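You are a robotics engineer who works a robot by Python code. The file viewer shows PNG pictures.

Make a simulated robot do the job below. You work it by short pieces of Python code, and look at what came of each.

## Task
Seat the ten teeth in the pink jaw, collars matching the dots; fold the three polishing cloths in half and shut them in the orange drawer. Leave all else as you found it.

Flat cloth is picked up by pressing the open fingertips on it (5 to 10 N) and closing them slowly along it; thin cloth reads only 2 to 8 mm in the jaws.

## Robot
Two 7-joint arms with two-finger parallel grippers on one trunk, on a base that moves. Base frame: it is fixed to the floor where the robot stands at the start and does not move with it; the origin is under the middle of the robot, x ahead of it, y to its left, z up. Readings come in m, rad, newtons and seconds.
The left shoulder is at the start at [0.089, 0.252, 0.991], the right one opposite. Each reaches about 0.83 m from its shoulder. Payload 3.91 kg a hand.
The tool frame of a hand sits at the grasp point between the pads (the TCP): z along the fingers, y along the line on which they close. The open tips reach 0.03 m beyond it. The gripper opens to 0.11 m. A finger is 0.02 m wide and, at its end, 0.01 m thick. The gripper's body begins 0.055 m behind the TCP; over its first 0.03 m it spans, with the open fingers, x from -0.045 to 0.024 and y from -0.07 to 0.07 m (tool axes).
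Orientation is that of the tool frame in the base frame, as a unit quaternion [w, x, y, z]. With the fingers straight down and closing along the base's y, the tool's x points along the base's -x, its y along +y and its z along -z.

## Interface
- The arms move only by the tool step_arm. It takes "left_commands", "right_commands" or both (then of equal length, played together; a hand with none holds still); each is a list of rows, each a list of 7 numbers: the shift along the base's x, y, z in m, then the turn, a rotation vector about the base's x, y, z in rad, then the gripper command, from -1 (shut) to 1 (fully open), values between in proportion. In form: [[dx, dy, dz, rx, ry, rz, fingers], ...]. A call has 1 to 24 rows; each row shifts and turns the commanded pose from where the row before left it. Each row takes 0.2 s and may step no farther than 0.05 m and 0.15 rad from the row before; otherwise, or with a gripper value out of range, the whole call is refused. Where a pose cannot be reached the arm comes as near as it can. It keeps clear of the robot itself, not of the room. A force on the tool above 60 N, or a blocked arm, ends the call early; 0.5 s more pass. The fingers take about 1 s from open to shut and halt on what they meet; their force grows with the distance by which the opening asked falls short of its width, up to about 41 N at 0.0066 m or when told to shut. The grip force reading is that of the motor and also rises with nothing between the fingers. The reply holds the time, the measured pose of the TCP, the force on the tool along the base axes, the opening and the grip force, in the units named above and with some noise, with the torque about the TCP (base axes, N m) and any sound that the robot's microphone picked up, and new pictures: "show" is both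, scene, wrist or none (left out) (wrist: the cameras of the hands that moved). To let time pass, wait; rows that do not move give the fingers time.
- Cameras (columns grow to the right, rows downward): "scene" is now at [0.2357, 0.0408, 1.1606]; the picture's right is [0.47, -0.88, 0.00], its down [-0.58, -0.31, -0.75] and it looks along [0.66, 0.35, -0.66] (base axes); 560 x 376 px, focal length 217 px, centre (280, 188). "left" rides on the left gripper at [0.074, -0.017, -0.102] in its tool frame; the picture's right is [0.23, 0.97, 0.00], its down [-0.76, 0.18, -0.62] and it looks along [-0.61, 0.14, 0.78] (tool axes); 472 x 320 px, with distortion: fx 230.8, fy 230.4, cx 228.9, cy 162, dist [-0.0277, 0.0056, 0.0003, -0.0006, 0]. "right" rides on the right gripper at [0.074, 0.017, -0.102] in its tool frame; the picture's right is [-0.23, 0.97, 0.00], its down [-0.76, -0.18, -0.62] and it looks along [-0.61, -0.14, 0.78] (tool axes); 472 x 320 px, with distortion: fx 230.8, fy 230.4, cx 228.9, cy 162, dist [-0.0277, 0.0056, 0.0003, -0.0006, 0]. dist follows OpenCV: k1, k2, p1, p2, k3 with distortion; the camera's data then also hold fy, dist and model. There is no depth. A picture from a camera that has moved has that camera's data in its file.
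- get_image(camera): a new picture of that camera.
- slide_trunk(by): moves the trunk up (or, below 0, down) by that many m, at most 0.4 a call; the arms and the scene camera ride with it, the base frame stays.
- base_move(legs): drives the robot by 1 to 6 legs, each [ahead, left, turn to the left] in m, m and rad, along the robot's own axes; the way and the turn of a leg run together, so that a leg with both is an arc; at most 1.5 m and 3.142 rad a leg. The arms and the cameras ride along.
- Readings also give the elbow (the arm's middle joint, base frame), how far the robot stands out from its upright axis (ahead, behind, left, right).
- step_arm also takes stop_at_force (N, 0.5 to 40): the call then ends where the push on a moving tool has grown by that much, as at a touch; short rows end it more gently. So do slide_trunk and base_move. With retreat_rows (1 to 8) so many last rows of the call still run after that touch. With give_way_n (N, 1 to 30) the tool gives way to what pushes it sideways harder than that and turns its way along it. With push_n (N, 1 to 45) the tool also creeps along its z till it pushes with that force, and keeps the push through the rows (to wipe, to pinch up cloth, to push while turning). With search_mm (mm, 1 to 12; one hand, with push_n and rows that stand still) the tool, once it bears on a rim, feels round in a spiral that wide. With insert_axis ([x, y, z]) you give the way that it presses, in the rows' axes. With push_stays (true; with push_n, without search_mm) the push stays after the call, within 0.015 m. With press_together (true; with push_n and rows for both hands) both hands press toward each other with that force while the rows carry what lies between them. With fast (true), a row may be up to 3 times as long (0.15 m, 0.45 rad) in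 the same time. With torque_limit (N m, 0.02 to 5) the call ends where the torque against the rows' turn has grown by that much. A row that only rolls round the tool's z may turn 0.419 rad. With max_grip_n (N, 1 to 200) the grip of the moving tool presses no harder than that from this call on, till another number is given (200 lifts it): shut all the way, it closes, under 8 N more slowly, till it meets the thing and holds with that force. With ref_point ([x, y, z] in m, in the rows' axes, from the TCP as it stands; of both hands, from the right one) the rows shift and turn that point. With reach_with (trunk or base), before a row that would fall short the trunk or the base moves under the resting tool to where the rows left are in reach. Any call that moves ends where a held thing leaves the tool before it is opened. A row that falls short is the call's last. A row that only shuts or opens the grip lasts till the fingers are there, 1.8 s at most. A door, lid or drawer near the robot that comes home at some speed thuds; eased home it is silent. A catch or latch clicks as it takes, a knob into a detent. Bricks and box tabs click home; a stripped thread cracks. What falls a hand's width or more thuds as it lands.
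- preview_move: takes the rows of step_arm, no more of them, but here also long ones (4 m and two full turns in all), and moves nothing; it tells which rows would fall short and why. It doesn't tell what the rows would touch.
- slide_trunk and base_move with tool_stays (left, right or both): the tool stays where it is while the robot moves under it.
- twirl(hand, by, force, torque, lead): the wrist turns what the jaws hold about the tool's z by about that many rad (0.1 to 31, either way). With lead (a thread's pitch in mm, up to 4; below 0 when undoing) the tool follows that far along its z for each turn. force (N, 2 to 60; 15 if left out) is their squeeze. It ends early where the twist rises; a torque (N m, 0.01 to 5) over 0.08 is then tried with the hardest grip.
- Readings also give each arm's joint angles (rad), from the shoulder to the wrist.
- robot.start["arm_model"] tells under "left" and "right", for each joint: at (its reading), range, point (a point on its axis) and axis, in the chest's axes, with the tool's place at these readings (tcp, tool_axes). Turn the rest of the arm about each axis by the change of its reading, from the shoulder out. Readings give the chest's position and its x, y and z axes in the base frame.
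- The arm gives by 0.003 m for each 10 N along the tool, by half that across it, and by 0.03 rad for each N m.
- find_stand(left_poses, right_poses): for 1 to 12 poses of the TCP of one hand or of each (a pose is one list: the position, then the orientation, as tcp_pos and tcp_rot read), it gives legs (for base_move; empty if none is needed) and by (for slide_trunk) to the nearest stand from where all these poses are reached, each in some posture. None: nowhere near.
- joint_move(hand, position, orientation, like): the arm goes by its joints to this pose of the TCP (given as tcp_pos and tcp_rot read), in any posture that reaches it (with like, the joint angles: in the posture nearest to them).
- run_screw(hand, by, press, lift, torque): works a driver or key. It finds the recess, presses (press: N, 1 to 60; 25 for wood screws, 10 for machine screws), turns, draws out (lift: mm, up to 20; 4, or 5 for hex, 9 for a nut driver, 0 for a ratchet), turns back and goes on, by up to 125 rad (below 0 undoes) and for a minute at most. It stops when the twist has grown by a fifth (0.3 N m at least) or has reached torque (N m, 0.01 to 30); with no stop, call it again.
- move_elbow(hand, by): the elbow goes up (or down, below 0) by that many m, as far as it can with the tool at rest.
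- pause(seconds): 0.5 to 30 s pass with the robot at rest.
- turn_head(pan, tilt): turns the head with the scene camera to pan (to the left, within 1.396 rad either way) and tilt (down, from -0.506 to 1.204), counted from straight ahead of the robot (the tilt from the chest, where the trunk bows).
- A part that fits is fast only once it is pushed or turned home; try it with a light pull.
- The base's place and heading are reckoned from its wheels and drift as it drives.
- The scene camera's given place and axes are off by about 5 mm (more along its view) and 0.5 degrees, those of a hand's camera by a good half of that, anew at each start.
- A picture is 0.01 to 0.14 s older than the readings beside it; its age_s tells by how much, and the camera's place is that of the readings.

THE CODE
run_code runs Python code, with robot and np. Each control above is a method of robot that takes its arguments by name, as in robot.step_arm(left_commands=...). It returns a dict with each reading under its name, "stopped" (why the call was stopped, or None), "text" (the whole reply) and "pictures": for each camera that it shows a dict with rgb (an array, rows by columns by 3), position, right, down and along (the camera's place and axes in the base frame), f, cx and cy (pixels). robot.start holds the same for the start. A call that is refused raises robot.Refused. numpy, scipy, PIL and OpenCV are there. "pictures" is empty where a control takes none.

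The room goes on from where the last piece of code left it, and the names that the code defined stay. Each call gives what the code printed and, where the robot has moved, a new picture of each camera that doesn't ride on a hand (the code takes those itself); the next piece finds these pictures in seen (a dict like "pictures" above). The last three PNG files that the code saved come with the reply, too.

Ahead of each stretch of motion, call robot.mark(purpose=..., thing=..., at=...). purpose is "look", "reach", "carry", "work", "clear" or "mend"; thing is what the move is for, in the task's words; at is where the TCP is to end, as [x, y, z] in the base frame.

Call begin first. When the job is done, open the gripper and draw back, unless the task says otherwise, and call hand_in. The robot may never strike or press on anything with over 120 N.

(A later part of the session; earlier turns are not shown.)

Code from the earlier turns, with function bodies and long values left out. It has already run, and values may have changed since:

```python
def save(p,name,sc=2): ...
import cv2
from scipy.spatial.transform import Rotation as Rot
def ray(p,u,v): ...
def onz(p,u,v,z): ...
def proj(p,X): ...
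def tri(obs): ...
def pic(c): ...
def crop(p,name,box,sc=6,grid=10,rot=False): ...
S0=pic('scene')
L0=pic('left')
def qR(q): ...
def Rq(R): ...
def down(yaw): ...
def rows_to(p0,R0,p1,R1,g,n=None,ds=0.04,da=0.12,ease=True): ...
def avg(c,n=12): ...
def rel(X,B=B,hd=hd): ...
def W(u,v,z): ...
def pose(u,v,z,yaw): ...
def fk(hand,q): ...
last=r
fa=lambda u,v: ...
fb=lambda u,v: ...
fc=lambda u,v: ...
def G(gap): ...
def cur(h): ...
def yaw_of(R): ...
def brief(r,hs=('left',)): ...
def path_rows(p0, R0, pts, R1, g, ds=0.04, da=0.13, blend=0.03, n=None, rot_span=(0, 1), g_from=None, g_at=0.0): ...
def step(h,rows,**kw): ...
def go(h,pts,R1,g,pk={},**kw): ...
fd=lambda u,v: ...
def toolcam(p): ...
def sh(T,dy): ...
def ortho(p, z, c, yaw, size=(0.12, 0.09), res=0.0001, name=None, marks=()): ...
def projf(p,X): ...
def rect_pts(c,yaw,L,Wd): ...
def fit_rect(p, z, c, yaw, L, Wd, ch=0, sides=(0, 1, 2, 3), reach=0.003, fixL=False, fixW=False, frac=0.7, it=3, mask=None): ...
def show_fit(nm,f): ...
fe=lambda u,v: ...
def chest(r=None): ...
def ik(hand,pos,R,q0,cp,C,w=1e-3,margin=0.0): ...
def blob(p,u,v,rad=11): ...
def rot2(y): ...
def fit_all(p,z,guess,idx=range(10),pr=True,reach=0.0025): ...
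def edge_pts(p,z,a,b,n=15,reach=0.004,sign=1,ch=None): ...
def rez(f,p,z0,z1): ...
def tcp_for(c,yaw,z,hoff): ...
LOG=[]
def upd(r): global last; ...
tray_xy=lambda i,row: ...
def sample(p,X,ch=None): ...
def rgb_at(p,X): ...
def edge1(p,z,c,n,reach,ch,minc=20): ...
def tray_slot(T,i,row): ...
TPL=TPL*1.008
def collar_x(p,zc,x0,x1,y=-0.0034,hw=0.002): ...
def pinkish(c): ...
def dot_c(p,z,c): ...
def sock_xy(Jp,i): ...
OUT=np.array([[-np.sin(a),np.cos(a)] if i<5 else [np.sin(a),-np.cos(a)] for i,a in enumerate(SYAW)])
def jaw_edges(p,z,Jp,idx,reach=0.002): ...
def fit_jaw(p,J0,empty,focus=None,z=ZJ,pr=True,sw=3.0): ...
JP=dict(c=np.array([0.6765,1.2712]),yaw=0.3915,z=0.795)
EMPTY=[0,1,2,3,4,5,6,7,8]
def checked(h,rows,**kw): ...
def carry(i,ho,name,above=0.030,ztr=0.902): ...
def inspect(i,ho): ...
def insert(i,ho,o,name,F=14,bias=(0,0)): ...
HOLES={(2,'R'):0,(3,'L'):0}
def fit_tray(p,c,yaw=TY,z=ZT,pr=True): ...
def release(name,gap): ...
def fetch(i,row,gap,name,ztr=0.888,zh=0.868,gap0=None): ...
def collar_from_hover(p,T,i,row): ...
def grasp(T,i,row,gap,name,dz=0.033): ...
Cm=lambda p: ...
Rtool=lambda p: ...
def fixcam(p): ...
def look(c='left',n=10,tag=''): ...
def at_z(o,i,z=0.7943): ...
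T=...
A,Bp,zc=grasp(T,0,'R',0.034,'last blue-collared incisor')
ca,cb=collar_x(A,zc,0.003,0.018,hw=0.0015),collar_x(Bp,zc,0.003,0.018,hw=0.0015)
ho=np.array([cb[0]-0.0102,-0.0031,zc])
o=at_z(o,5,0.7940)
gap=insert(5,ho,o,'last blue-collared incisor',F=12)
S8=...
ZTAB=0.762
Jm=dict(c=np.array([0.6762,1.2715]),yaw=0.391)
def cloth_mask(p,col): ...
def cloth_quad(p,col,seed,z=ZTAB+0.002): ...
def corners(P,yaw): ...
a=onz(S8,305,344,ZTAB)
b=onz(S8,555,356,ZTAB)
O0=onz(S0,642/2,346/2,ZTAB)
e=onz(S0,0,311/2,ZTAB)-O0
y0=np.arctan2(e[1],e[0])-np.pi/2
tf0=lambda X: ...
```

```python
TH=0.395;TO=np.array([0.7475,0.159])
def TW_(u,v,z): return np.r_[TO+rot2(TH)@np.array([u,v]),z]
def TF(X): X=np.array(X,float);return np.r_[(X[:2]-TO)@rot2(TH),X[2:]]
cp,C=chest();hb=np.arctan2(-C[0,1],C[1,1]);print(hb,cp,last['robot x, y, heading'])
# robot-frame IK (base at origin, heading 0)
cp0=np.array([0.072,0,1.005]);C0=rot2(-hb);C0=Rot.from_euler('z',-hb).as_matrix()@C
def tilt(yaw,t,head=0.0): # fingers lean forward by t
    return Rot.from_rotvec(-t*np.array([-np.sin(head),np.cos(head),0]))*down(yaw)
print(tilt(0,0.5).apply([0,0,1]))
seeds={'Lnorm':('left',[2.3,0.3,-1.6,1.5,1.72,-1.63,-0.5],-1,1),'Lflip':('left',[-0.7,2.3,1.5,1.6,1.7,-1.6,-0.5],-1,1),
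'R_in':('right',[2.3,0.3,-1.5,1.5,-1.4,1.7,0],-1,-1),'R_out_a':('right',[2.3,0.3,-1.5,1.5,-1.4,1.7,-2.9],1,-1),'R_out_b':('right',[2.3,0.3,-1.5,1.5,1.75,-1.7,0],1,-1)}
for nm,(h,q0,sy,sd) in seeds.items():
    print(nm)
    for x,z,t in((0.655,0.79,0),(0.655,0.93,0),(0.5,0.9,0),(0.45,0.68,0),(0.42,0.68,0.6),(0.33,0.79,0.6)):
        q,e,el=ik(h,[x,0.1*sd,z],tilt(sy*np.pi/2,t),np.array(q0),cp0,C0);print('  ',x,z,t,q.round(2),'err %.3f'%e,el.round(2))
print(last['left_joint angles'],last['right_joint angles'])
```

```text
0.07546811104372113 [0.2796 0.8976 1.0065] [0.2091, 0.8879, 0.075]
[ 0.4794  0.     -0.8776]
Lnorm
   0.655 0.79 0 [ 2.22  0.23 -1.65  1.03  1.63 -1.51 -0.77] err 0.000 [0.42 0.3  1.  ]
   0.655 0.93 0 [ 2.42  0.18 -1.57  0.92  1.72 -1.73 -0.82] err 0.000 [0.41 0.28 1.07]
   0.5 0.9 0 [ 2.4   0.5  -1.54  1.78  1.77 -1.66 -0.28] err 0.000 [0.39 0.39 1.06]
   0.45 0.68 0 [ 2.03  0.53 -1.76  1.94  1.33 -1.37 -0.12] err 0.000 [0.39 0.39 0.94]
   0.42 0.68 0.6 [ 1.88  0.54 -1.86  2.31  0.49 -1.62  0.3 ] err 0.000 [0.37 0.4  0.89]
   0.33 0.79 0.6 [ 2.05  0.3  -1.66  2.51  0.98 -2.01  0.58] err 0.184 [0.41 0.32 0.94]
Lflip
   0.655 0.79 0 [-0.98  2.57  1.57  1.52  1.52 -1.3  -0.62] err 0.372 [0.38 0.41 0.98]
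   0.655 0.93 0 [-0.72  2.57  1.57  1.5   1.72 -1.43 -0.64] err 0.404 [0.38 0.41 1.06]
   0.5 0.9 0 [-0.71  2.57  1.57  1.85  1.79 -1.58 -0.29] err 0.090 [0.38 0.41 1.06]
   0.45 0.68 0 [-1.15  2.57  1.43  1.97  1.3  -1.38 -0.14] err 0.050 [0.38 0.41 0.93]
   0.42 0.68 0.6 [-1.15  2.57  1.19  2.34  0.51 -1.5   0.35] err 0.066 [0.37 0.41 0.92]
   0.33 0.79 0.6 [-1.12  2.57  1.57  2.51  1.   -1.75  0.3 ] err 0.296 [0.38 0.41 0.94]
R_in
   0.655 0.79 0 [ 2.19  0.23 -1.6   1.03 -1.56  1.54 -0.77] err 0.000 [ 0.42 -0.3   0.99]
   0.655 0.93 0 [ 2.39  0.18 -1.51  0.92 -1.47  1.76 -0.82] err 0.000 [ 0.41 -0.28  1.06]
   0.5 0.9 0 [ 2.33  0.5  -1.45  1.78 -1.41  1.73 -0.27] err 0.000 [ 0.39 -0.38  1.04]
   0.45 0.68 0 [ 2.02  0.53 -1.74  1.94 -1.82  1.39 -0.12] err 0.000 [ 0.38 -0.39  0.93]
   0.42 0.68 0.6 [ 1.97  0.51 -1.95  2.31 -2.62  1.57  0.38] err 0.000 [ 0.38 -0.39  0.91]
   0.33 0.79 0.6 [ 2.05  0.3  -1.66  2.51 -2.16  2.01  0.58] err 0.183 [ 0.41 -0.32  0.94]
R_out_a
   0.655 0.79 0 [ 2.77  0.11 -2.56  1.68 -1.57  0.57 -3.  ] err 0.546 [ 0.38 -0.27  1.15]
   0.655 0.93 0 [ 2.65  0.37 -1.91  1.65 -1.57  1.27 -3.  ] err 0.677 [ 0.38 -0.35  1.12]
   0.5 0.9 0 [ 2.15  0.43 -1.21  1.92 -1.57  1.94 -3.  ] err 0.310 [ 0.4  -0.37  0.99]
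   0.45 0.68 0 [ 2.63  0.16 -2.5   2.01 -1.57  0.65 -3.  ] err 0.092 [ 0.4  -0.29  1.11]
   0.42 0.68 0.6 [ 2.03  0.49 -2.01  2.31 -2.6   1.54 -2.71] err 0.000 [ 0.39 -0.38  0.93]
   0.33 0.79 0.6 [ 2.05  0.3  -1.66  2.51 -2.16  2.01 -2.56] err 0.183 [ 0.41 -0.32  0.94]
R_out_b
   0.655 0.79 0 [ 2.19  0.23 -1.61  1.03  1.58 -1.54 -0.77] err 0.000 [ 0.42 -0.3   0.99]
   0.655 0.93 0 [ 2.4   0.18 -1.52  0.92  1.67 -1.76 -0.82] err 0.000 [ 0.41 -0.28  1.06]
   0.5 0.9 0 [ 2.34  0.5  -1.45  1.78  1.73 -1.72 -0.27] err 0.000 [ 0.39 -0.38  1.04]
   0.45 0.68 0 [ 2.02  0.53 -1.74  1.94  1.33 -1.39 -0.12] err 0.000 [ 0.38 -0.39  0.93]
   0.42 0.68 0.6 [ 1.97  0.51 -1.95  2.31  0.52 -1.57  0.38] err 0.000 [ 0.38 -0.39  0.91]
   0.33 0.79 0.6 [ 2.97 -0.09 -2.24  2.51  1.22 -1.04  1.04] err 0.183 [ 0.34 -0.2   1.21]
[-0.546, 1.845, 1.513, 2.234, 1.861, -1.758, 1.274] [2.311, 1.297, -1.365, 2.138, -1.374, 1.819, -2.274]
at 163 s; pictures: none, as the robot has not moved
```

```python
qa=np.array(last['left_joint angles'])
for x,y,z in((0.6,0.1,0.93),(0.55,0.16,0.95)):
    qb,e,_=ik('left',[x,y,z],down(-np.pi/2),np.array([2.4,0.3,-1.54,1.5,1.77,-1.66,-0.5]),cp0,C0);print(qb)
    for f in np.linspace(0,1,9):
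        p,R,pts=fk('left',qa+(qb-qa)*f);print('  ',(cp0+C0@p).round(3),(C0@R[:,2]).round(2),'elbow',(cp0+C0@pts[3]).round(2))
```

```text
[ 2.4325  0.3334 -1.5544  1.2839  1.7573 -1.7208 -0.6043]
   [0.393 0.334 0.913] [-0. -0. -1.] elbow [0.2  0.56 1.04]
   [0.395 0.412 0.914] [ 0.02 -0.08 -1.  ] elbow [0.14 0.58 1.02]
   [0.393 0.459 0.887] [ 0.05 -0.25 -0.97] elbow [0.1  0.59 0.97]
   [0.412 0.457 0.842] [ 0.06 -0.46 -0.89] elbow [0.11 0.57 0.91]
   [0.458 0.402 0.808] [ 0.02 -0.62 -0.79] elbow [0.16 0.55 0.86]
   [0.511 0.31  0.806] [-0.1  -0.67 -0.74] elbow [0.25 0.51 0.84]
   [0.551 0.209 0.833] [-0.2  -0.58 -0.79] elbow [0.33 0.45 0.88]
   [0.575 0.132 0.874] [-0.19 -0.34 -0.92] elbow [0.39 0.39 0.96]
   [0.6  0.1  0.93] [ 0.  0. -1.] elbow [0.4  0.33 1.07]
[ 2.4722  0.5654 -1.5205  1.581   1.8066 -1.7621 -0.5265]
   [0.393 0.334 0.913] [-0. -0. -1.] elbow [0.2  0.56 1.04]
   [0.391 0.399 0.917] [ 0.01 -0.05 -1.  ] elbow [0.14 0.58 1.03]
   [0.388 0.438 0.901] [ 0.04 -0.19 -0.98] elbow [0.11 0.59 0.99]
   [0.4   0.438 0.871] [ 0.05 -0.36 -0.93] elbow [0.11 0.58 0.93]
   [0.434 0.398 0.849] [ 0.02 -0.51 -0.86] elbow [0.16 0.56 0.89]
   [0.476 0.328 0.849] [-0.06 -0.56 -0.82] elbow [0.22 0.53 0.88]
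   [0.51  0.25  0.872] [-0.13 -0.5  -0.86] elbow [0.3  0.5  0.91]
   [0.531 0.187 0.906] [-0.13 -0.3  -0.95] elbow [0.36 0.45 0.98]
   [0.55 0.16 0.95] [ 0.  0. -1.] elbow [0.37 0.4  1.07]
at 163 s; pictures: none, as the robot has not moved
```

```python
def base_pose():
    cp,C=chest();h=np.arctan2(-C[0,1],C[1,1]);return np.array(last['robot x, y, heading'][:2]),h
def RW(x,y,z):
    b,h=base_pose();return np.r_[b+rot2(h)@np.array([x,y]),z]
def leg_to(u,v,head=None):
    b,h=base_pose();head=TH if head is None else head
    d=(TW_(u,v,0)[:2]-b)@rot2(h);t=head-h
    if abs(t)>1e-4: d=d@rot2(t/2)/(np.sin(t/2)/(t/2))
    return [float(d[0]),float(d[1]),float(t)]
b,h=base_pose()
p0,R0=cur('left');t=RW(0.39,0.42,0.99)
robot.mark(purpose='clear',thing='pink jaw',at=list(t))
checked('left',path_rows(p0,R0,[t],down(h-0.2),G(0.056)))
print(last['left_joint angles'])
leg=leg_to(-0.2,0.46);print(leg)
robot.mark(purpose='reach',thing='white polishing cloth',at=list(TW_(0.466,0.56,0.8)))
r=upd(robot.base_move(legs=[leg]));brief(r,('left','right'));print(r['robot x, y, heading'],TF(np.r_[base_pose()[0],0]),base_pose()[1])
r=upd(robot.turn_head(pan=0.0,tilt=0.85))
S9=look('scene');save(S9,'a.png')
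```

```text
left t 164.0 pos [0.5656, 1.3369, 0.9905] yaw -0.124 zax [-0.004 -0.008 -1.   ] F [-0.3, -0.2, 0.3] T [0.03, -0.04, 0.0] gap 0.0562 0.1 | stopped: None
   > left joints allow a turn about the tool's z of: [3.491, -2.443]
[-0.398, 1.751, 1.578, 2.018, 1.927, -2.007, 0.511]
[0.0834085956434095, -0.4137448135295827, 0.3195318889562789]
left t 168.3 pos [0.5781, 1.0494, 0.9905] yaw 0.204 zax [-0.001 -0.008 -1.   ] F [0.1, -0.1, 0.0] T [0.03, 0.03, 0.0] gap 0.0562 0.2 | stopped: None
right t 168.3 pos [0.9064, 0.3483, 0.9052] yaw 0.403 zax [ 0.002 -0.002 -1.   ] F [-0.1, 0.2, 0.1] T [-0.03, 0.01, 0.01] gap 0.1098 0.0 | stopped: None
[0.3824, 0.5073, 0.404] [-0.203  0.462  0.   ] 0.40139896998319574
at 170 s; pictures: scene, a.png
```

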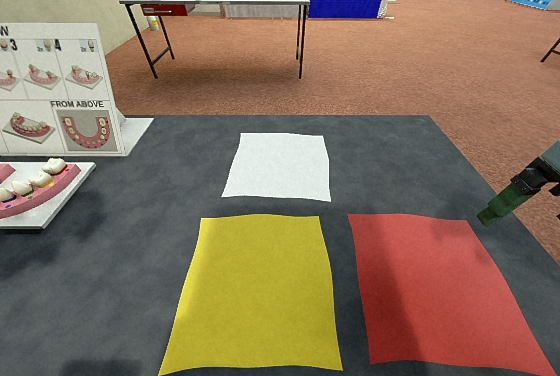

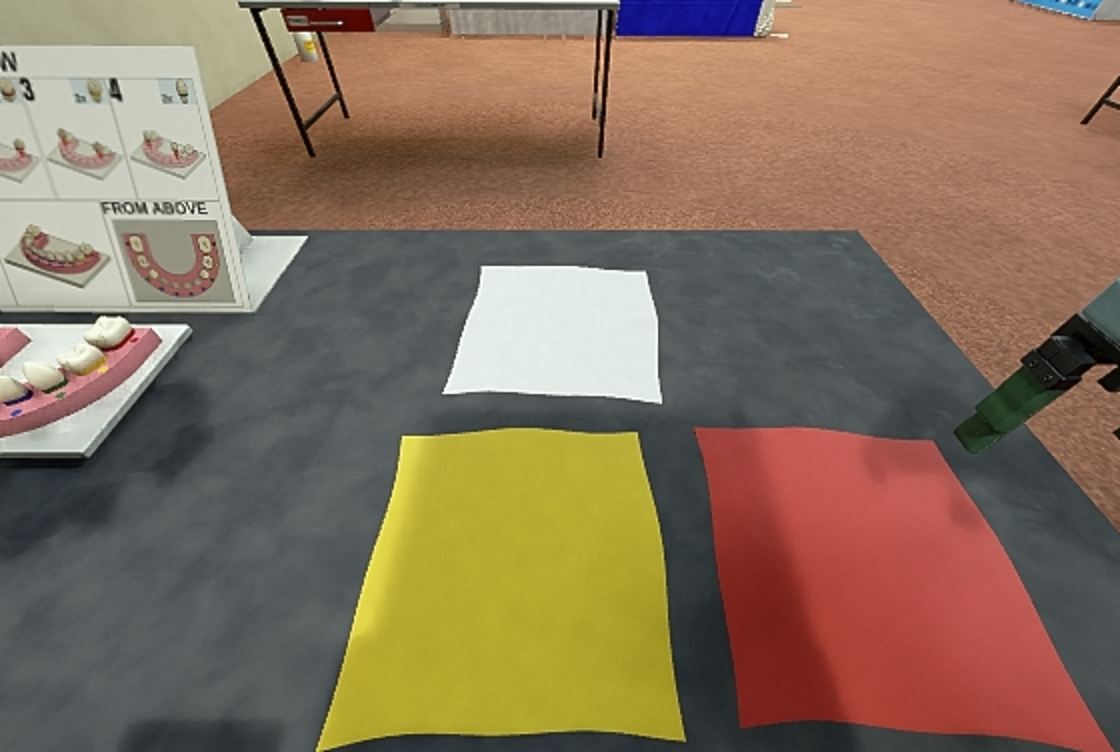

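```python
def cloth_mask(p,col):
    f=p['f32'] if 'f32' in p else p['rgb'].astype(np.float32);R_,G_,B_=f[...,0],f[...,1],f[...,2]
    if col=='yellow': m=(R_>60)&(G_>0.78*R_)&(B_<0.62*G_)&(G_<1.12*R_)
    if col=='red': m=(R_>70)&(G_<0.58*R_)&(B_>0.85*G_)
    if col=='white': m=(f.min(2)>145)&(np.ptp(f,axis=2)<30)
    return m
CL={}
for nm,sd in(('white',(280,165)),('yellow',(260,280)),('red',(420,280))):
    P=cloth_quad(S9,nm,sd);c=corners(P,TH);CL[nm]=c
    ed=[np.arctan2(*(c[0]-c[3])[::-1]),np.arctan2(*(c[1]-c[2])[::-1]),np.arctan2(*(c[0]-c[1])[::-1])-np.pi/2,np.arctan2(*(c[3]-c[2])[::-1])-np.pi/2]
    print(nm,[TF(x).round(3).tolist() for x in c],'centre',TF(c.mean(0)),'yaw',np.round(ed,3))
print('table far edge',TF(onz(S9,160,115,ZTAB)),TF(onz(S9,428.5,115,ZTAB)),'right edge',TF(onz(S9,559,264,ZTAB)),'plate',TF(onz(S9,43,227,0.77)),'card',TF(onz(S9,126,155,ZTAB)))
qa=np.array(last['left_joint angles']);cp,C=chest();hb=base_pose()[1]
for x,y,z in((0.56,0.17,0.96),):
    qb,e,_=ik('left',RW(x,y,z),down(hb-np.pi/2),np.array([2.4,0.3,-1.54,1.5,1.77,-1.66,-0.5]),cp,C);print(qb)
    for f in np.linspace(0,1,9):
        p,R,pts=fk('left',qa+(qb-qa)*f);print('  ',TF(cp+C@p).round(3),(C0@R[:,2]).round(2),'elbow',TF(cp+C@pts[3]).round(2))
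```

```text
white [[0.603, 0.597], [0.594, 0.347], [0.341, 0.359], [0.353, 0.608]] centre [0.4727 0.4777] yaw [0.35  0.348 0.362 0.346]
yellow [[0.295, 0.638], [0.297, 0.388], [0.048, 0.384], [0.039, 0.636]] centre [0.1698 0.5116] yaw [0.402 0.413 0.404 0.429]
red [[0.306, 0.325], [0.29, 0.082], [0.044, 0.096], [0.055, 0.344]] centre [0.1736 0.2117] yaw [0.32  0.339 0.331 0.353]
table far edge [0.7078 0.8836 0.762 ] [ 0.716  -0.0299  0.762 ] right edge [ 0.1997 -0.0409  0.762 ] plate [0.264 0.952 0.77 ] card [0.4985 0.8995 0.762 ]
[ 2.4825  0.5548 -1.5176  1.5319  1.8075 -1.7793 -0.5622]
   [0.187 0.886 0.99 ] [-0.01 -0.01 -1.  ] elbow [-0.04  1.04  1.04]
   [0.173 0.936 0.975] [ 0.01 -0.11 -0.99] elbow [-0.08  1.05  1.02]
   [0.171 0.959 0.938] [ 0.03 -0.27 -0.96] elbow [-0.1   1.05  0.97]
   [0.193 0.946 0.896] [ 0.04 -0.44 -0.9 ] elbow [-0.09  1.04  0.92]
   [0.236 0.894 0.87 ] [-0.01 -0.56 -0.83] elbow [-0.04  1.03  0.88]
   [0.283 0.816 0.869] [-0.09 -0.59 -0.8 ] elbow [0.03 1.   0.88]
   [0.318 0.732 0.891] [-0.16 -0.5  -0.85] elbow [0.1  0.96 0.92]
   [0.339 0.665 0.922] [-0.13 -0.29 -0.95] elbow [0.16 0.92 0.99]
   [0.356 0.635 0.96 ] [ 0.  0. -1.] elbow [0.17 0.87 1.08]
at 170 s; pictures: none, as the robot has not moved
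```

```python
t=RW(0.56,0.17,0.96)
robot.mark(purpose='reach',thing='white polishing cloth',at=list(TW_(0.47,0.575,0.8)))
try:
    r=upd(robot.joint_move(hand='left',position=list(map(float,t)),orientation=list(map(float,Rq(down(hb-np.pi/2)))),like=list(map(float,qb))))
    brief(r,('left','right'));print(r['left_joint angles'])
except robot.Refused as e: print('refused',e)
```

```text
left t 177.0 pos [0.8321, 0.8818, 0.9604] yaw -1.168 zax [-0.001 -0.004 -1.   ] F [0.3, 0.0, 0.3] T [0.0, 0.04, 0.0] gap 0.0562 0.0 | stopped: None
right t 177.0 pos [0.9068, 0.3475, 0.9051] yaw 0.403 zax [ 0.002 -0.002 -1.   ] F [0.0, -0.1, 0.4] T [0.02, -0.01, 0.01] gap 0.1098 0.1 | stopped: None
[2.484, 0.553, -1.517, 1.527, 1.812, -1.78, -0.56]
at 177 s; pictures: scene
```

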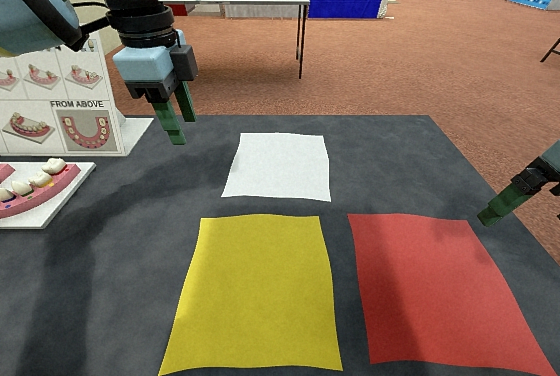

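```python
def rows2(ptsL,RL,gL,ptsR,RR,gR,pkL={},pkR={},n=None,start=None):
    (pl,Rl),(pr,Rr)=start or (cur('left'),cur('right'))
    if np.ndim(ptsL)==1: ptsL=[ptsL]
    if np.ndim(ptsR)==1: ptsR=[ptsR]
    if n is None: n=max(len(path_rows(pl,Rl,ptsL,RL,gL,**pkL)),len(path_rows(pr,Rr,ptsR,RR,gR,**pkR)))
    return path_rows(pl,Rl,ptsL,RL,gL,n=n,**pkL),path_rows(pr,Rr,ptsR,RR,gR,n=n,**pkR)
def pv2(a,b): return robot.preview_move(left_commands=a[:24],right_commands=b[:24])['text']
def step2(a,b,check=True,**kw):
    kw.setdefault('show','none')
    if check:
        pv=pv2(a,b)
        if not pv.startswith('every'): print('PREVIEW',pv);raise RuntimeError('not reachable')
    for i in range(0,len(a),24):
        r=upd(robot.step_arm(left_commands=a[i:i+24],right_commands=b[i:i+24],**kw))
        if r['stopped']: break
    brief(r,('left','right'));return r
def uv(y): return np.array([np.cos(y),np.sin(y),0]),np.array([-np.sin(y),np.cos(y),0])
cy=0.352;cc=TW_(0.4727-0.005,0.4777-0.005,0);eu,ev=uv(cy)
tL=cc+0.1*ev+[0,0,0.86];tR=cc-0.1*ev+[0,0,0.86]
a,b=rows2(tL,down(cy-np.pi/2),G(0.056),tR,down(cy-np.pi/2),G(0.056))
print(len(a),pv2(a,b))
dn=[[0,0,-0.035,0,0,0,G(0.056)]]*2
print(pv2(a+dn,b+dn))
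```

```text
15 every row is in reach
every row is in reach
at 177 s; pictures: scene
```

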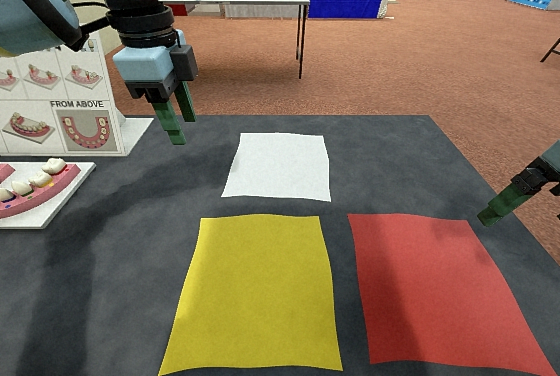

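```python
r=step2(a,b)
HL=look('left',tag='wL');HR=look('right',tag='wR');save(HL,'a.png');save(HR,'b.png')
print(r['left_joint angles'],r['right_joint angles'])
```

```text
left t 180.3 pos [0.9628, 0.8691, 0.8593] yaw -1.218 zax [ 0.003  0.005 -1.   ] F [0.4, 0.1, 0.3] T [-0.01, 0.06, -0.01] gap 0.0562 0.0 | stopped: None
right t 180.3 pos [1.0317, 0.6816, 0.86] yaw -1.220 zax [ 0.001 -0.006 -1.   ] F [0.0, -0.2, 0.3] T [0.02, 0.01, 0.0] gap 0.0562 0.1 | stopped: None
   > left joints allow a turn about the tool's z of: [2.094, -3.84]
   > right joints allow a turn about the tool's z of: [3.665, -2.094]
[2.3, 0.159, -1.59, 0.857, 1.644, -1.634, -0.92] [2.265, 0.183, -1.503, 0.929, -1.569, 1.677, -0.773]
at 180 s; pictures: scene, a.png, b.png
```

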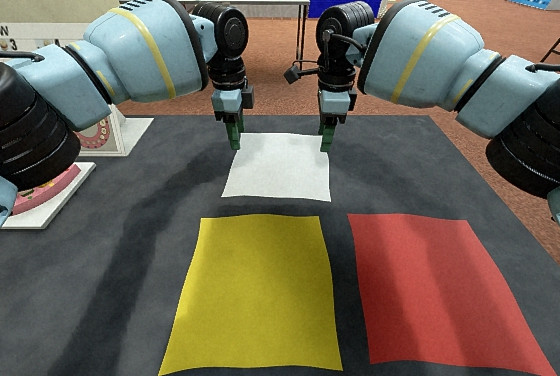

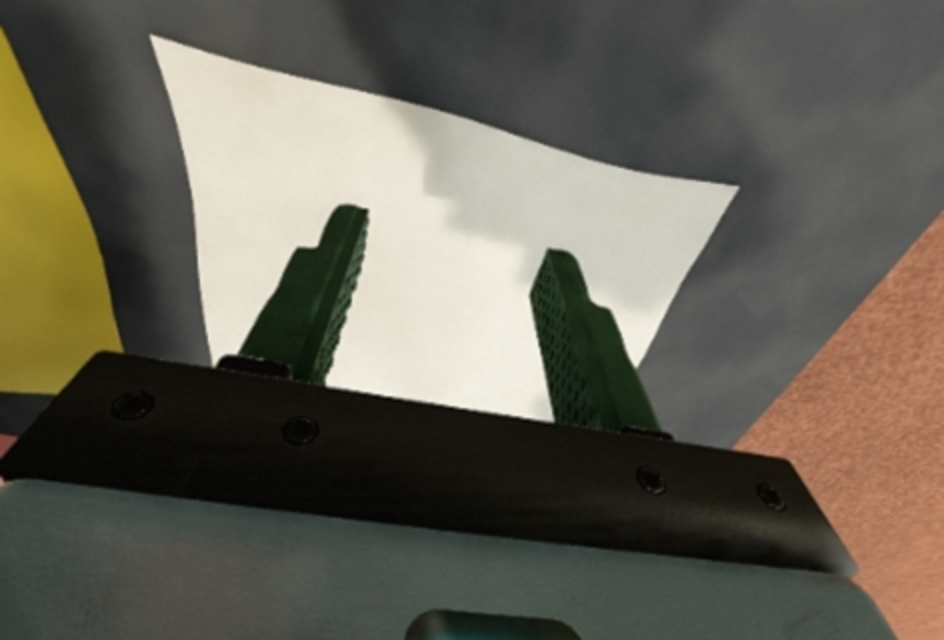

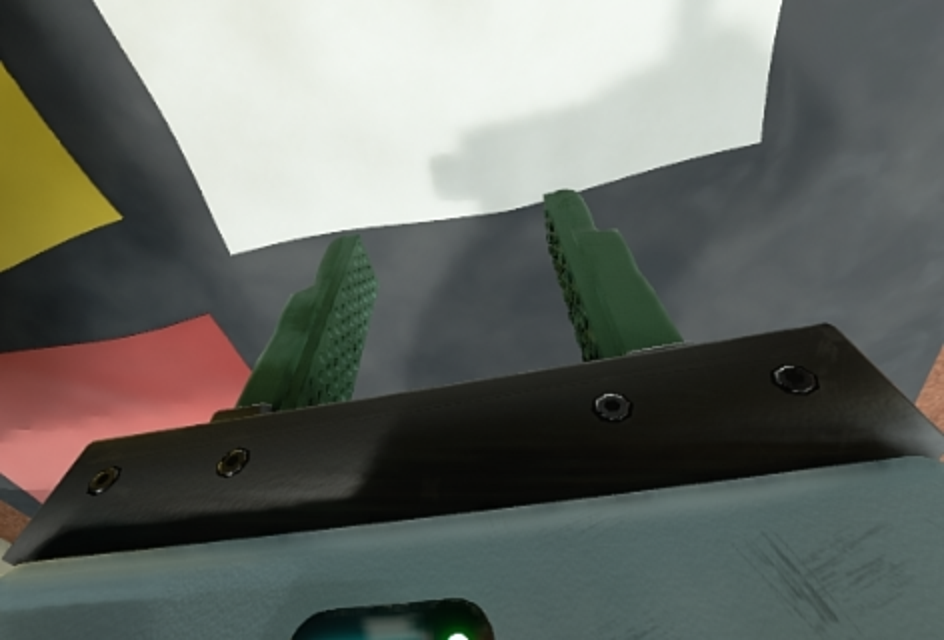

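```python
TRr=toolcam(HR);print(TRr['position'])
def ontoolz(T_,u,v,z):
    o,d=ray(T_,u,v);return o+d*(z-o[2])/d[2]
for z in (0.028,0.03):
    a_=ontoolz(TRr,359/2-.25,235/2-.25,z);b_=ontoolz(TRr,544/2-.25,195/2-.25,z);print(a_,b_,(a_+b_)/2,np.linalg.norm(a_-b_))
TLl=toolcam(HL);a_=ontoolz(TLl,369/2-.25,210/2-.25,0.028);b_=ontoolz(TLl,550/2-.25,249/2-.25,0.028);print('L',(a_+b_)/2,np.linalg.norm(a_-b_))
ZC=0.764
for p,pts,h in((HL,[(149,34),(739,186),(450,113)],'left'),(HR,[(231,255),(761,142),(500,211)],'right')):
    X=[onz(p,u/2-.25,v/2-.25,ZC) for u,v in pts];t=cur(h)[0]
    print(h,[((x-t)@eu*1000).round(1) for x in X],[((x-t)@ev*1000).round(1) for x in X],np.linalg.norm(X[0]-X[1]))
```

```text
[ 0.0746  0.0167 -0.1028]
[ 0.0155 -0.0289  0.028 ] [0.0154 0.0292 0.028 ] [0.0155 0.0002 0.028 ] 0.0581393680143844
[ 0.0146 -0.0296  0.03  ] [0.0145 0.0294 0.03  ] [ 0.0146 -0.0001  0.03  ] 0.0590281200475275
L [ 0.0092 -0.0027  0.028 ] 0.057858856067051614
left [np.float64(-124.9), np.float64(121.5), np.float64(-10.8)] [np.float64(28.6), np.float64(26.2), np.float64(26.1)] 0.24639079722307858
right [np.float64(-118.3), np.float64(128.5), np.float64(14.9)] [np.float64(-11.4), np.float64(-12.8), np.float64(-19.1)] 0.24684057530287656
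at 180 s; pictures: none, as the robot has not moved
```

```python
g0=G(0.056)
(pl,Rl),(pr,Rr)=cur('left'),cur('right')
tL=pl+0.0013*eu+0.002*ev;tR=pr+0.005*eu+0.002*ev;tL[2]=tR[2]=0.803
robot.mark(purpose='reach',thing='white polishing cloth',at=list(tL[:2])+[0.793])
a,b=rows2(tL,Rl,g0,tR,Rr,g0,n=4);r=step2(a,b)
Z=[[0,0,0,0,0,0,g0]]
r=step2(Z*7,Z*7,check=False,push_n=7)
HL=look('left');HR=look('right');save(HL,'a.png');save(HR,'b.png')
```

```text
left t 181.6 pos [0.9629, 0.8711, 0.8037] yaw -1.218 zax [ 0.003  0.005 -1.   ] F [-0.4, 0.2, 0.1] T [-0.03, -0.05, -0.01] gap 0.0562 0.0 | stopped: None
right t 181.6 pos [1.0361, 0.6848, 0.8025] yaw -1.215 zax [ 0.003 -0.002 -1.   ] F [-0.1, 0.0, 0.2] T [0.01, -0.01, 0.0] gap 0.0562 0.0 | stopped: None
   > left joints allow a turn about the tool's z of: [2.094, -3.84]
   > right joints allow a turn about the tool's z of: [3.665, -2.094]
left t 183.1 pos [0.9628, 0.8712, 0.7902] yaw -1.215 zax [ 0.001  0.004 -1.   ] F [0.7, -0.1, 6.6] T [-0.02, 0.17, 0.0] gap 0.0562 0.0 | stopped: None
right t 183.1 pos [1.0358, 0.6849, 0.7887] yaw -1.215 zax [ 0.003 -0.002 -1.   ] F [1.2, 0.0, 8.2] T [-0.13, 0.21, 0.03] gap 0.0562 0.1 | stopped: None
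   > left joints allow a turn about the tool's z of: [2.094, -3.84]
   > right joints allow a turn about the tool's z of: [3.84, -2.094]
at 183 s; pictures: scene, a.png, b.png
```

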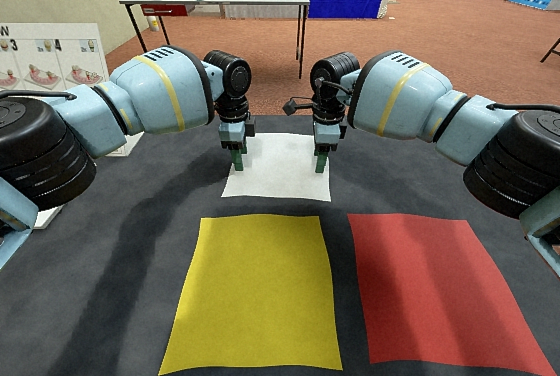

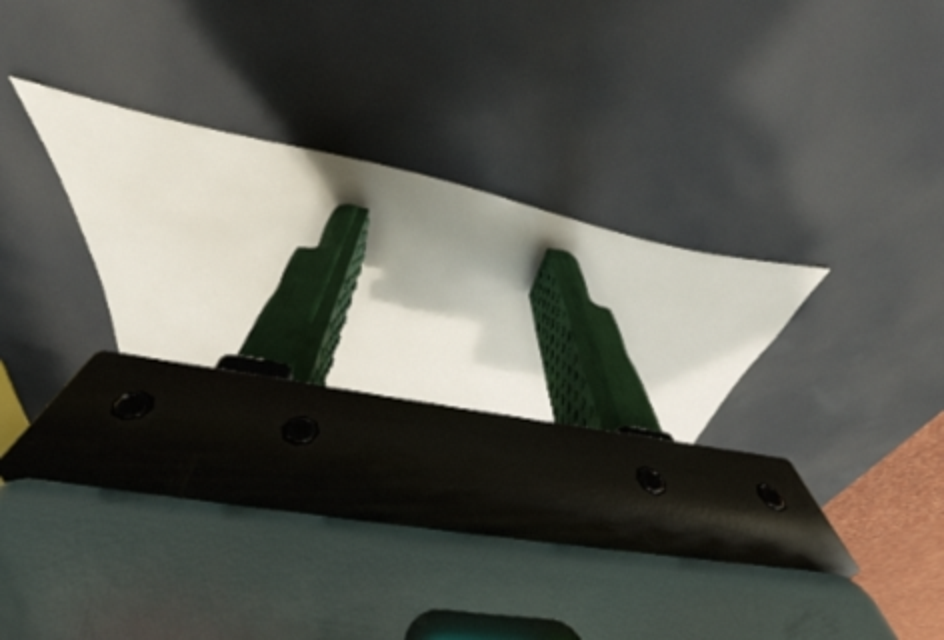

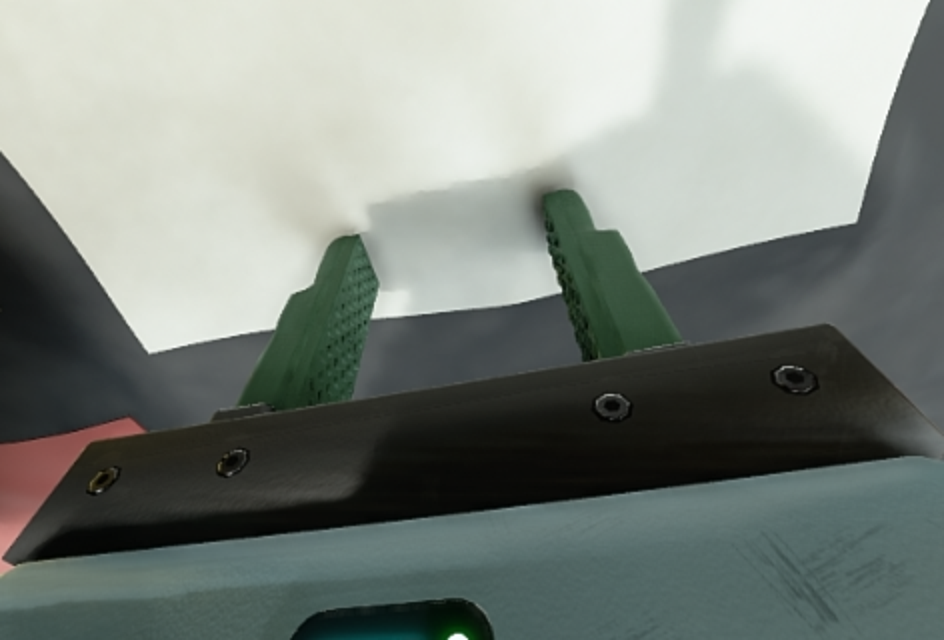

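```python
robot.mark(purpose='work',thing='white polishing cloth',at=list(map(float,cur('left')[0])))
def pinch_rows(rv,g_start=0.056):
    rows=[[0,0,0,*map(float,rv),G(g_start)],[0,0,0,0,0,0,G(g_start)]]
    for g in np.arange(g_start-0.005,0.012,-0.005): rows.append([0,0,0,0,0,0,G(g)])
    return rows+[[0,0,0,0,0,0,G(0.007)]]+[[0,0,0,0,0,0,-1]]*2
r=step2(pinch_rows(0.008*ev),pinch_rows(0.008*ev),check=False,push_n=7)
HL=look('left');HR=look('right');save(HL,'a.png');save(HR,'b.png')
S=look('scene');crop(S,'c.png',(200,100,360,220),6,0)
```

```text
left t 192.5 pos [0.9621, 0.87, 0.7899] yaw -1.220 zax [-0.008  0.003 -1.   ] F [-3.1, -1.4, 7.1] T [0.0, 0.09, 0.0] gap 0.0019 34.0 | stopped: None
right t 192.5 pos [1.0353, 0.6858, 0.7885] yaw -1.215 zax [-0.001 -0.004 -1.   ] F [1.0, 0.6, 7.0] T [-0.05, -0.09, 0.03] gap 0.0068 5.8 | stopped: None
   > left joints allow a turn about the tool's z of: [1.92, -3.84]
   > right joints allow a turn about the tool's z of: [3.84, -2.094]
at 193 s; pictures: scene, a.png, b.png, c.png
```

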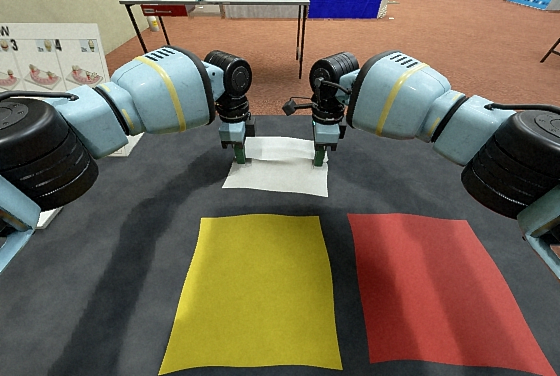

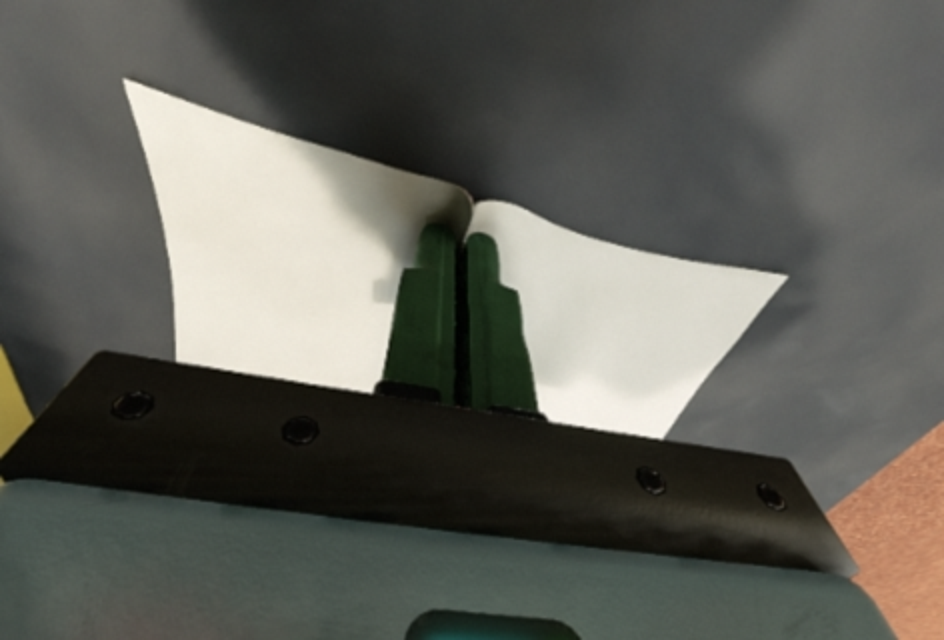

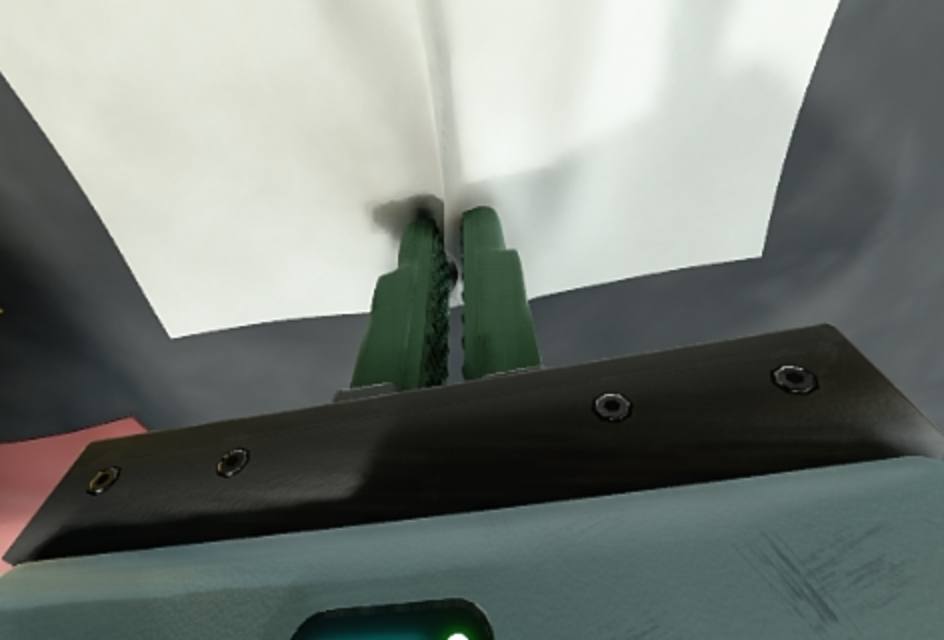

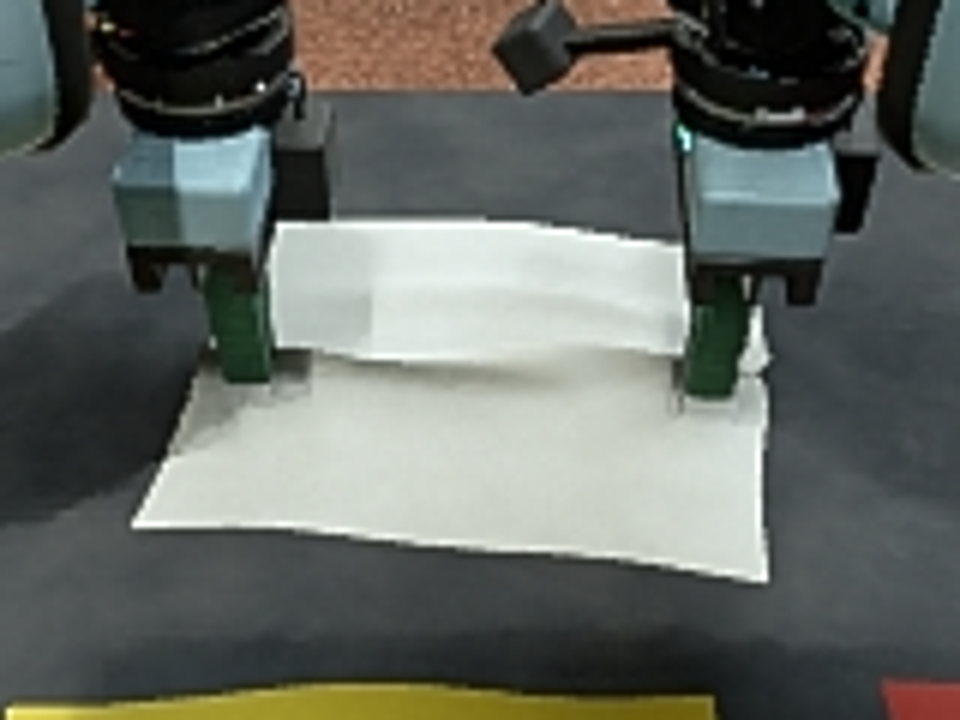

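```python
Zc=[[0,0,0,0,0,0,-1]]
r=step2(Zc,Zc,check=False)
if r['right_finger_force']>20:
    robot.mark(purpose='work',thing='white polishing cloth',at=list(map(float,cur('left')[0]+[0,0,0.05])))
    up=[[0,0,d,0,0,0,-1] for d in (0.006,0.012,0.016,0.016)]
    r=step2(up,up)
HL=look('left');HR=look('right');save(HL,'a.png');save(HR,'b.png')
S=look('scene');crop(S,'c.png',(200,100,360,220),6,0)
```

```text
left t 192.8 pos [0.9621, 0.87, 0.7899] yaw -1.220 zax [-0.008  0.003 -1.   ] F [-3.0, -1.2, 6.9] T [-0.02, 0.1, 0.0] gap 0.0019 33.9 | stopped: None
right t 192.8 pos [1.0353, 0.6858, 0.7885] yaw -1.215 zax [-0.001 -0.004 -1.   ] F [0.9, 0.5, 6.9] T [-0.03, -0.09, 0.03] gap 0.0068 6.0 | stopped: None
   > left joints allow a turn about the tool's z of: [1.92, -3.84]
   > right joints allow a turn about the tool's z of: [3.84, -2.094]
at 193 s; pictures: scene, a.png, b.png, c.png
```

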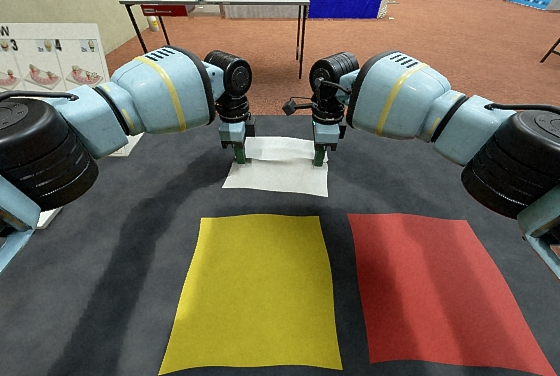

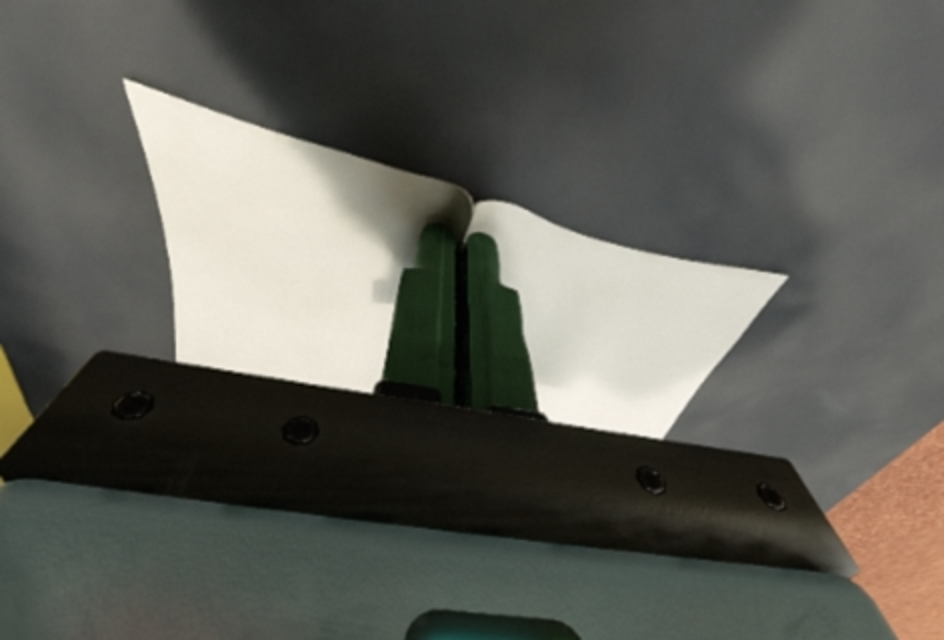

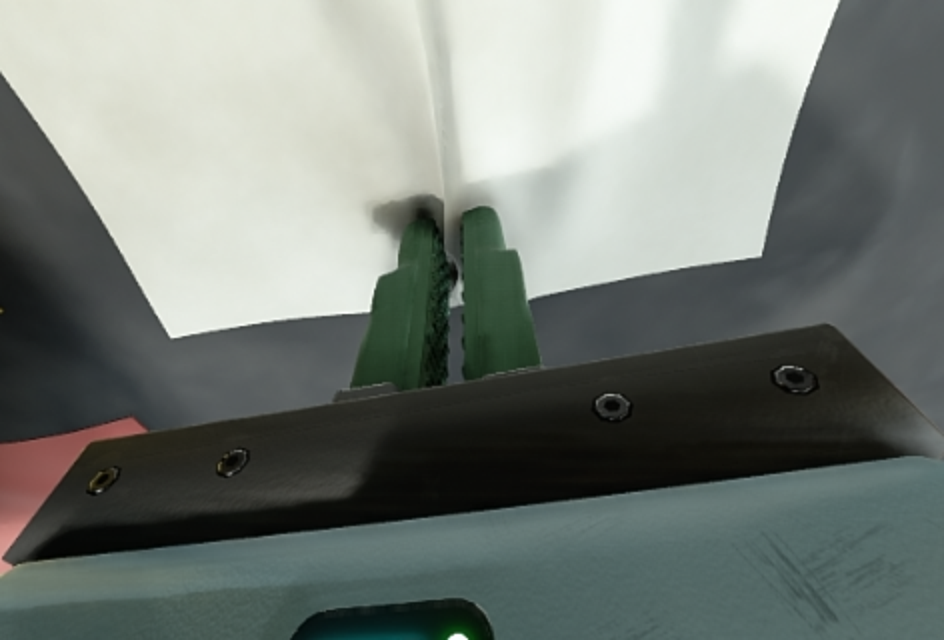

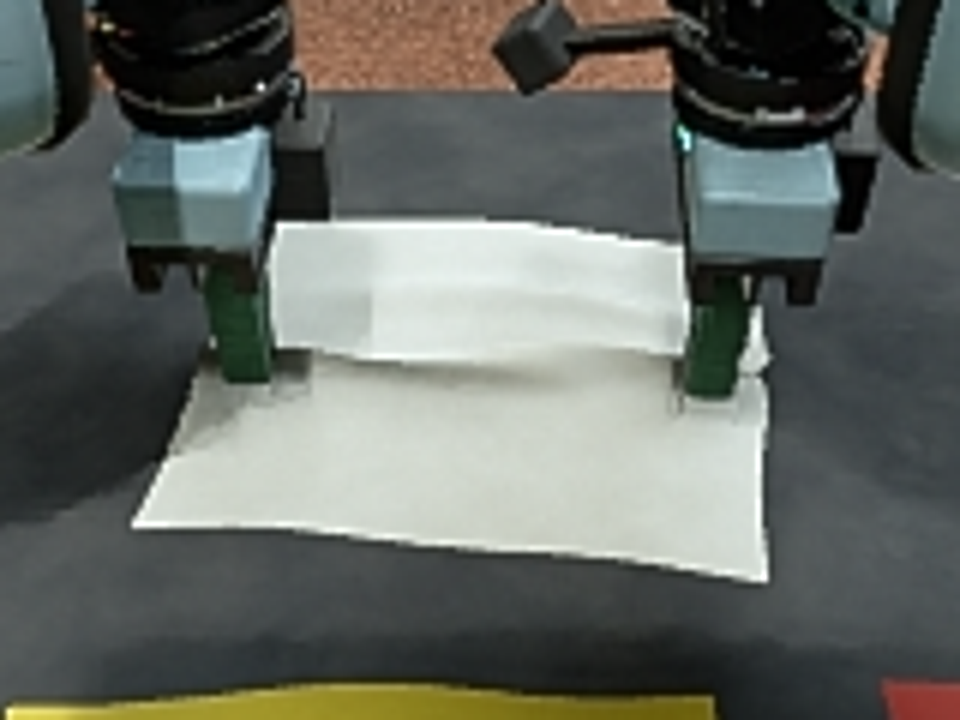

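```python
print(LOG[-2]);
r=step('right',[[0,0,0,0,0,0,-1]]*3,max_grip_n=200)
```

```text
t: 192.5
left_tcp_pos: [0.9621, 0.87, 0.7899]
left_tcp_rot: [-0.004, 0.573, 0.82, -0.001]
left_wrist_force: [-3.1, -1.4, 7.1]
left_mean force: [-2.4, -1.12, 6.92]
left_wrist_torque: [0.0, 0.09, 0.0]
left_finger_gap: 0.0019
left_finger_force: 34.0
left_joint angles: [2.199, 0.159, -1.634, 0.857, 1.613, -1.532, -0.925]
left_elbow: [0.6619, 0.9311, 0.992]
right_tcp_pos: [1.0353, 0.6858, 0.7885]
right_tcp_rot: [0.001, 0.571, 0.821, -0.002]
right_wrist_force: [1.0, 0.6, 7.0]
right_mean force: [0.72, 0.27, 6.97]
right_wrist_torque: [-0.05, -0.09, 0.03]
right_finger_gap: 0.0068
right_finger_force: 5.8
right_joint angles: [2.157, 0.164, -1.539, 0.89, -1.62, 1.569, -0.799]
right_elbow: [0.8771, 0.4229, 0.9811]
left joints allow a turn about the tool's z of: [1.92, -3.84]
right joints allow a turn about the tool's z of: [3.84, -2.094]
trunk travel left (down, up): [-0.254, 0.261]
robot x, y, heading: [0.3826, 0.5071, 0.404]
stands out: [0.73, 0.32, 0.34, 0.35]
chest position: [0.4467, 0.5406, 1.0062]
chest axes: [[0.745, 0.3162, -0.5873], [-0.3907, 0.9205, 0.0], [0.5407, 0.2295, 0.8093]]
head pan, tilt: [0.002, 0.85]
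right t 193.5 pos [1.0353, 0.6858, 0.7885] yaw -1.215 zax [-0.001 -0.004 -1.   ] F [0.9, 0.4, 6.9] T [-0.03, -0.1, 0.04] gap 0.0068 6.2 | stopped: None
   > right joints allow a turn about the tool's z of: [3.84, -2.094]
at 194 s; pictures: scene
```

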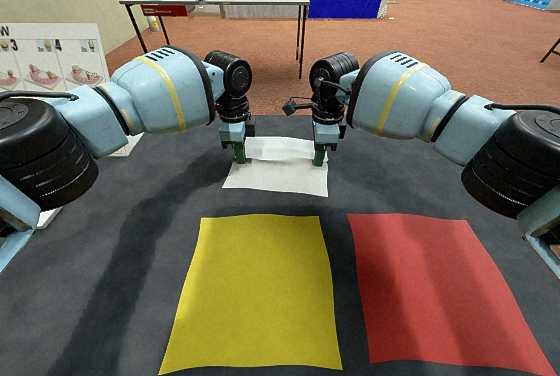

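```python
r=step('right',[[0,0,0,0,0,0,G(0.013)]])
r=step('right',[[0,0,0,0,0,0,-1]])
HR=look('right');save(HR,'b.png')
```

```text
right t 195.8 pos [1.0361, 0.6866, 0.789] yaw -1.215 zax [-0.003 -0.005 -1.   ] F [-0.3, 0.0, 0.6] T [0.03, 0.01, 0.01] gap 0.0129 0.1 | stopped: None
   > right joints allow a turn about the tool's z of: [3.84, -2.094]
right t 196.4 pos [1.0357, 0.6869, 0.789] yaw -1.215 zax [-0.003 -0.005 -1.   ] F [0.5, 0.6, 1.0] T [0.04, 0.01, 0.01] gap 0.0019 40.8 | stopped: None
   > right joints allow a turn about the tool's z of: [3.84, -2.094]
at 196 s; pictures: scene, b.png
```

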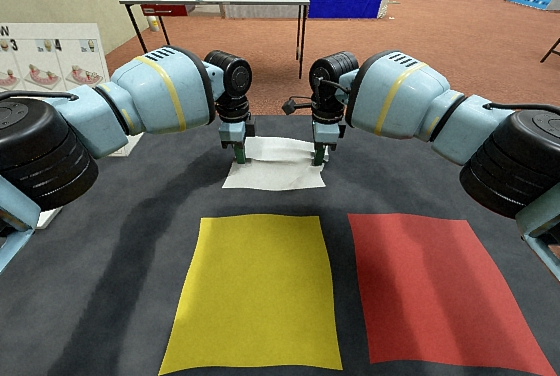

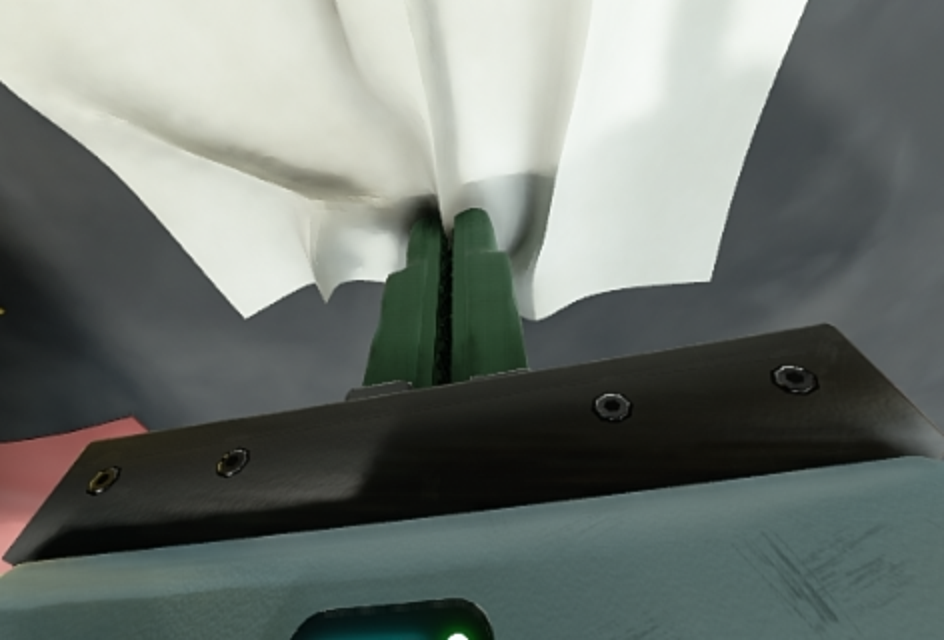

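```python
robot.mark(purpose='work',thing='white polishing cloth',at=list(map(float,cur('left')[0]+[0,0,0.13])))
upL=[[0,0,d,0,0,0,-1] for d in (0.009,0.012,0.016,0.02,0.02,0.02,0.02,0.012,0.006)]
upR=[[0,0,d,0,0,0,-1] for d in (0.006,0.012,0.016,0.02,0.02,0.02,0.02,0.012,0.006)]
r=step2(upL,upR)
HL=look('left');HR=look('right');save(HL,'a.png');save(HR,'b.png')
S=look('scene');crop(S,'c.png',(200,80,360,200),6,0)
```

```text
left t 198.6 pos [0.9629, 0.8712, 0.9208] yaw -1.220 zax [-0.008  0.003 -1.   ] F [0.4, -0.3, 0.1] T [0.0, 0.03, 0.01] gap 0.0019 33.6 | stopped: None
right t 198.6 pos [1.036, 0.6855, 0.9159] yaw -1.215 zax [-0.005 -0.007 -1.   ] F [-0.2, 0.4, 0.4] T [-0.03, 0.0, -0.01] gap 0.0019 40.6 | stopped: None
   > left joints allow a turn about the tool's z of: [1.92, -4.014]
   > right joints allow a turn about the tool's z of: [3.84, -2.094]
at 200 s; pictures: scene, a.png, b.png, c.png
```

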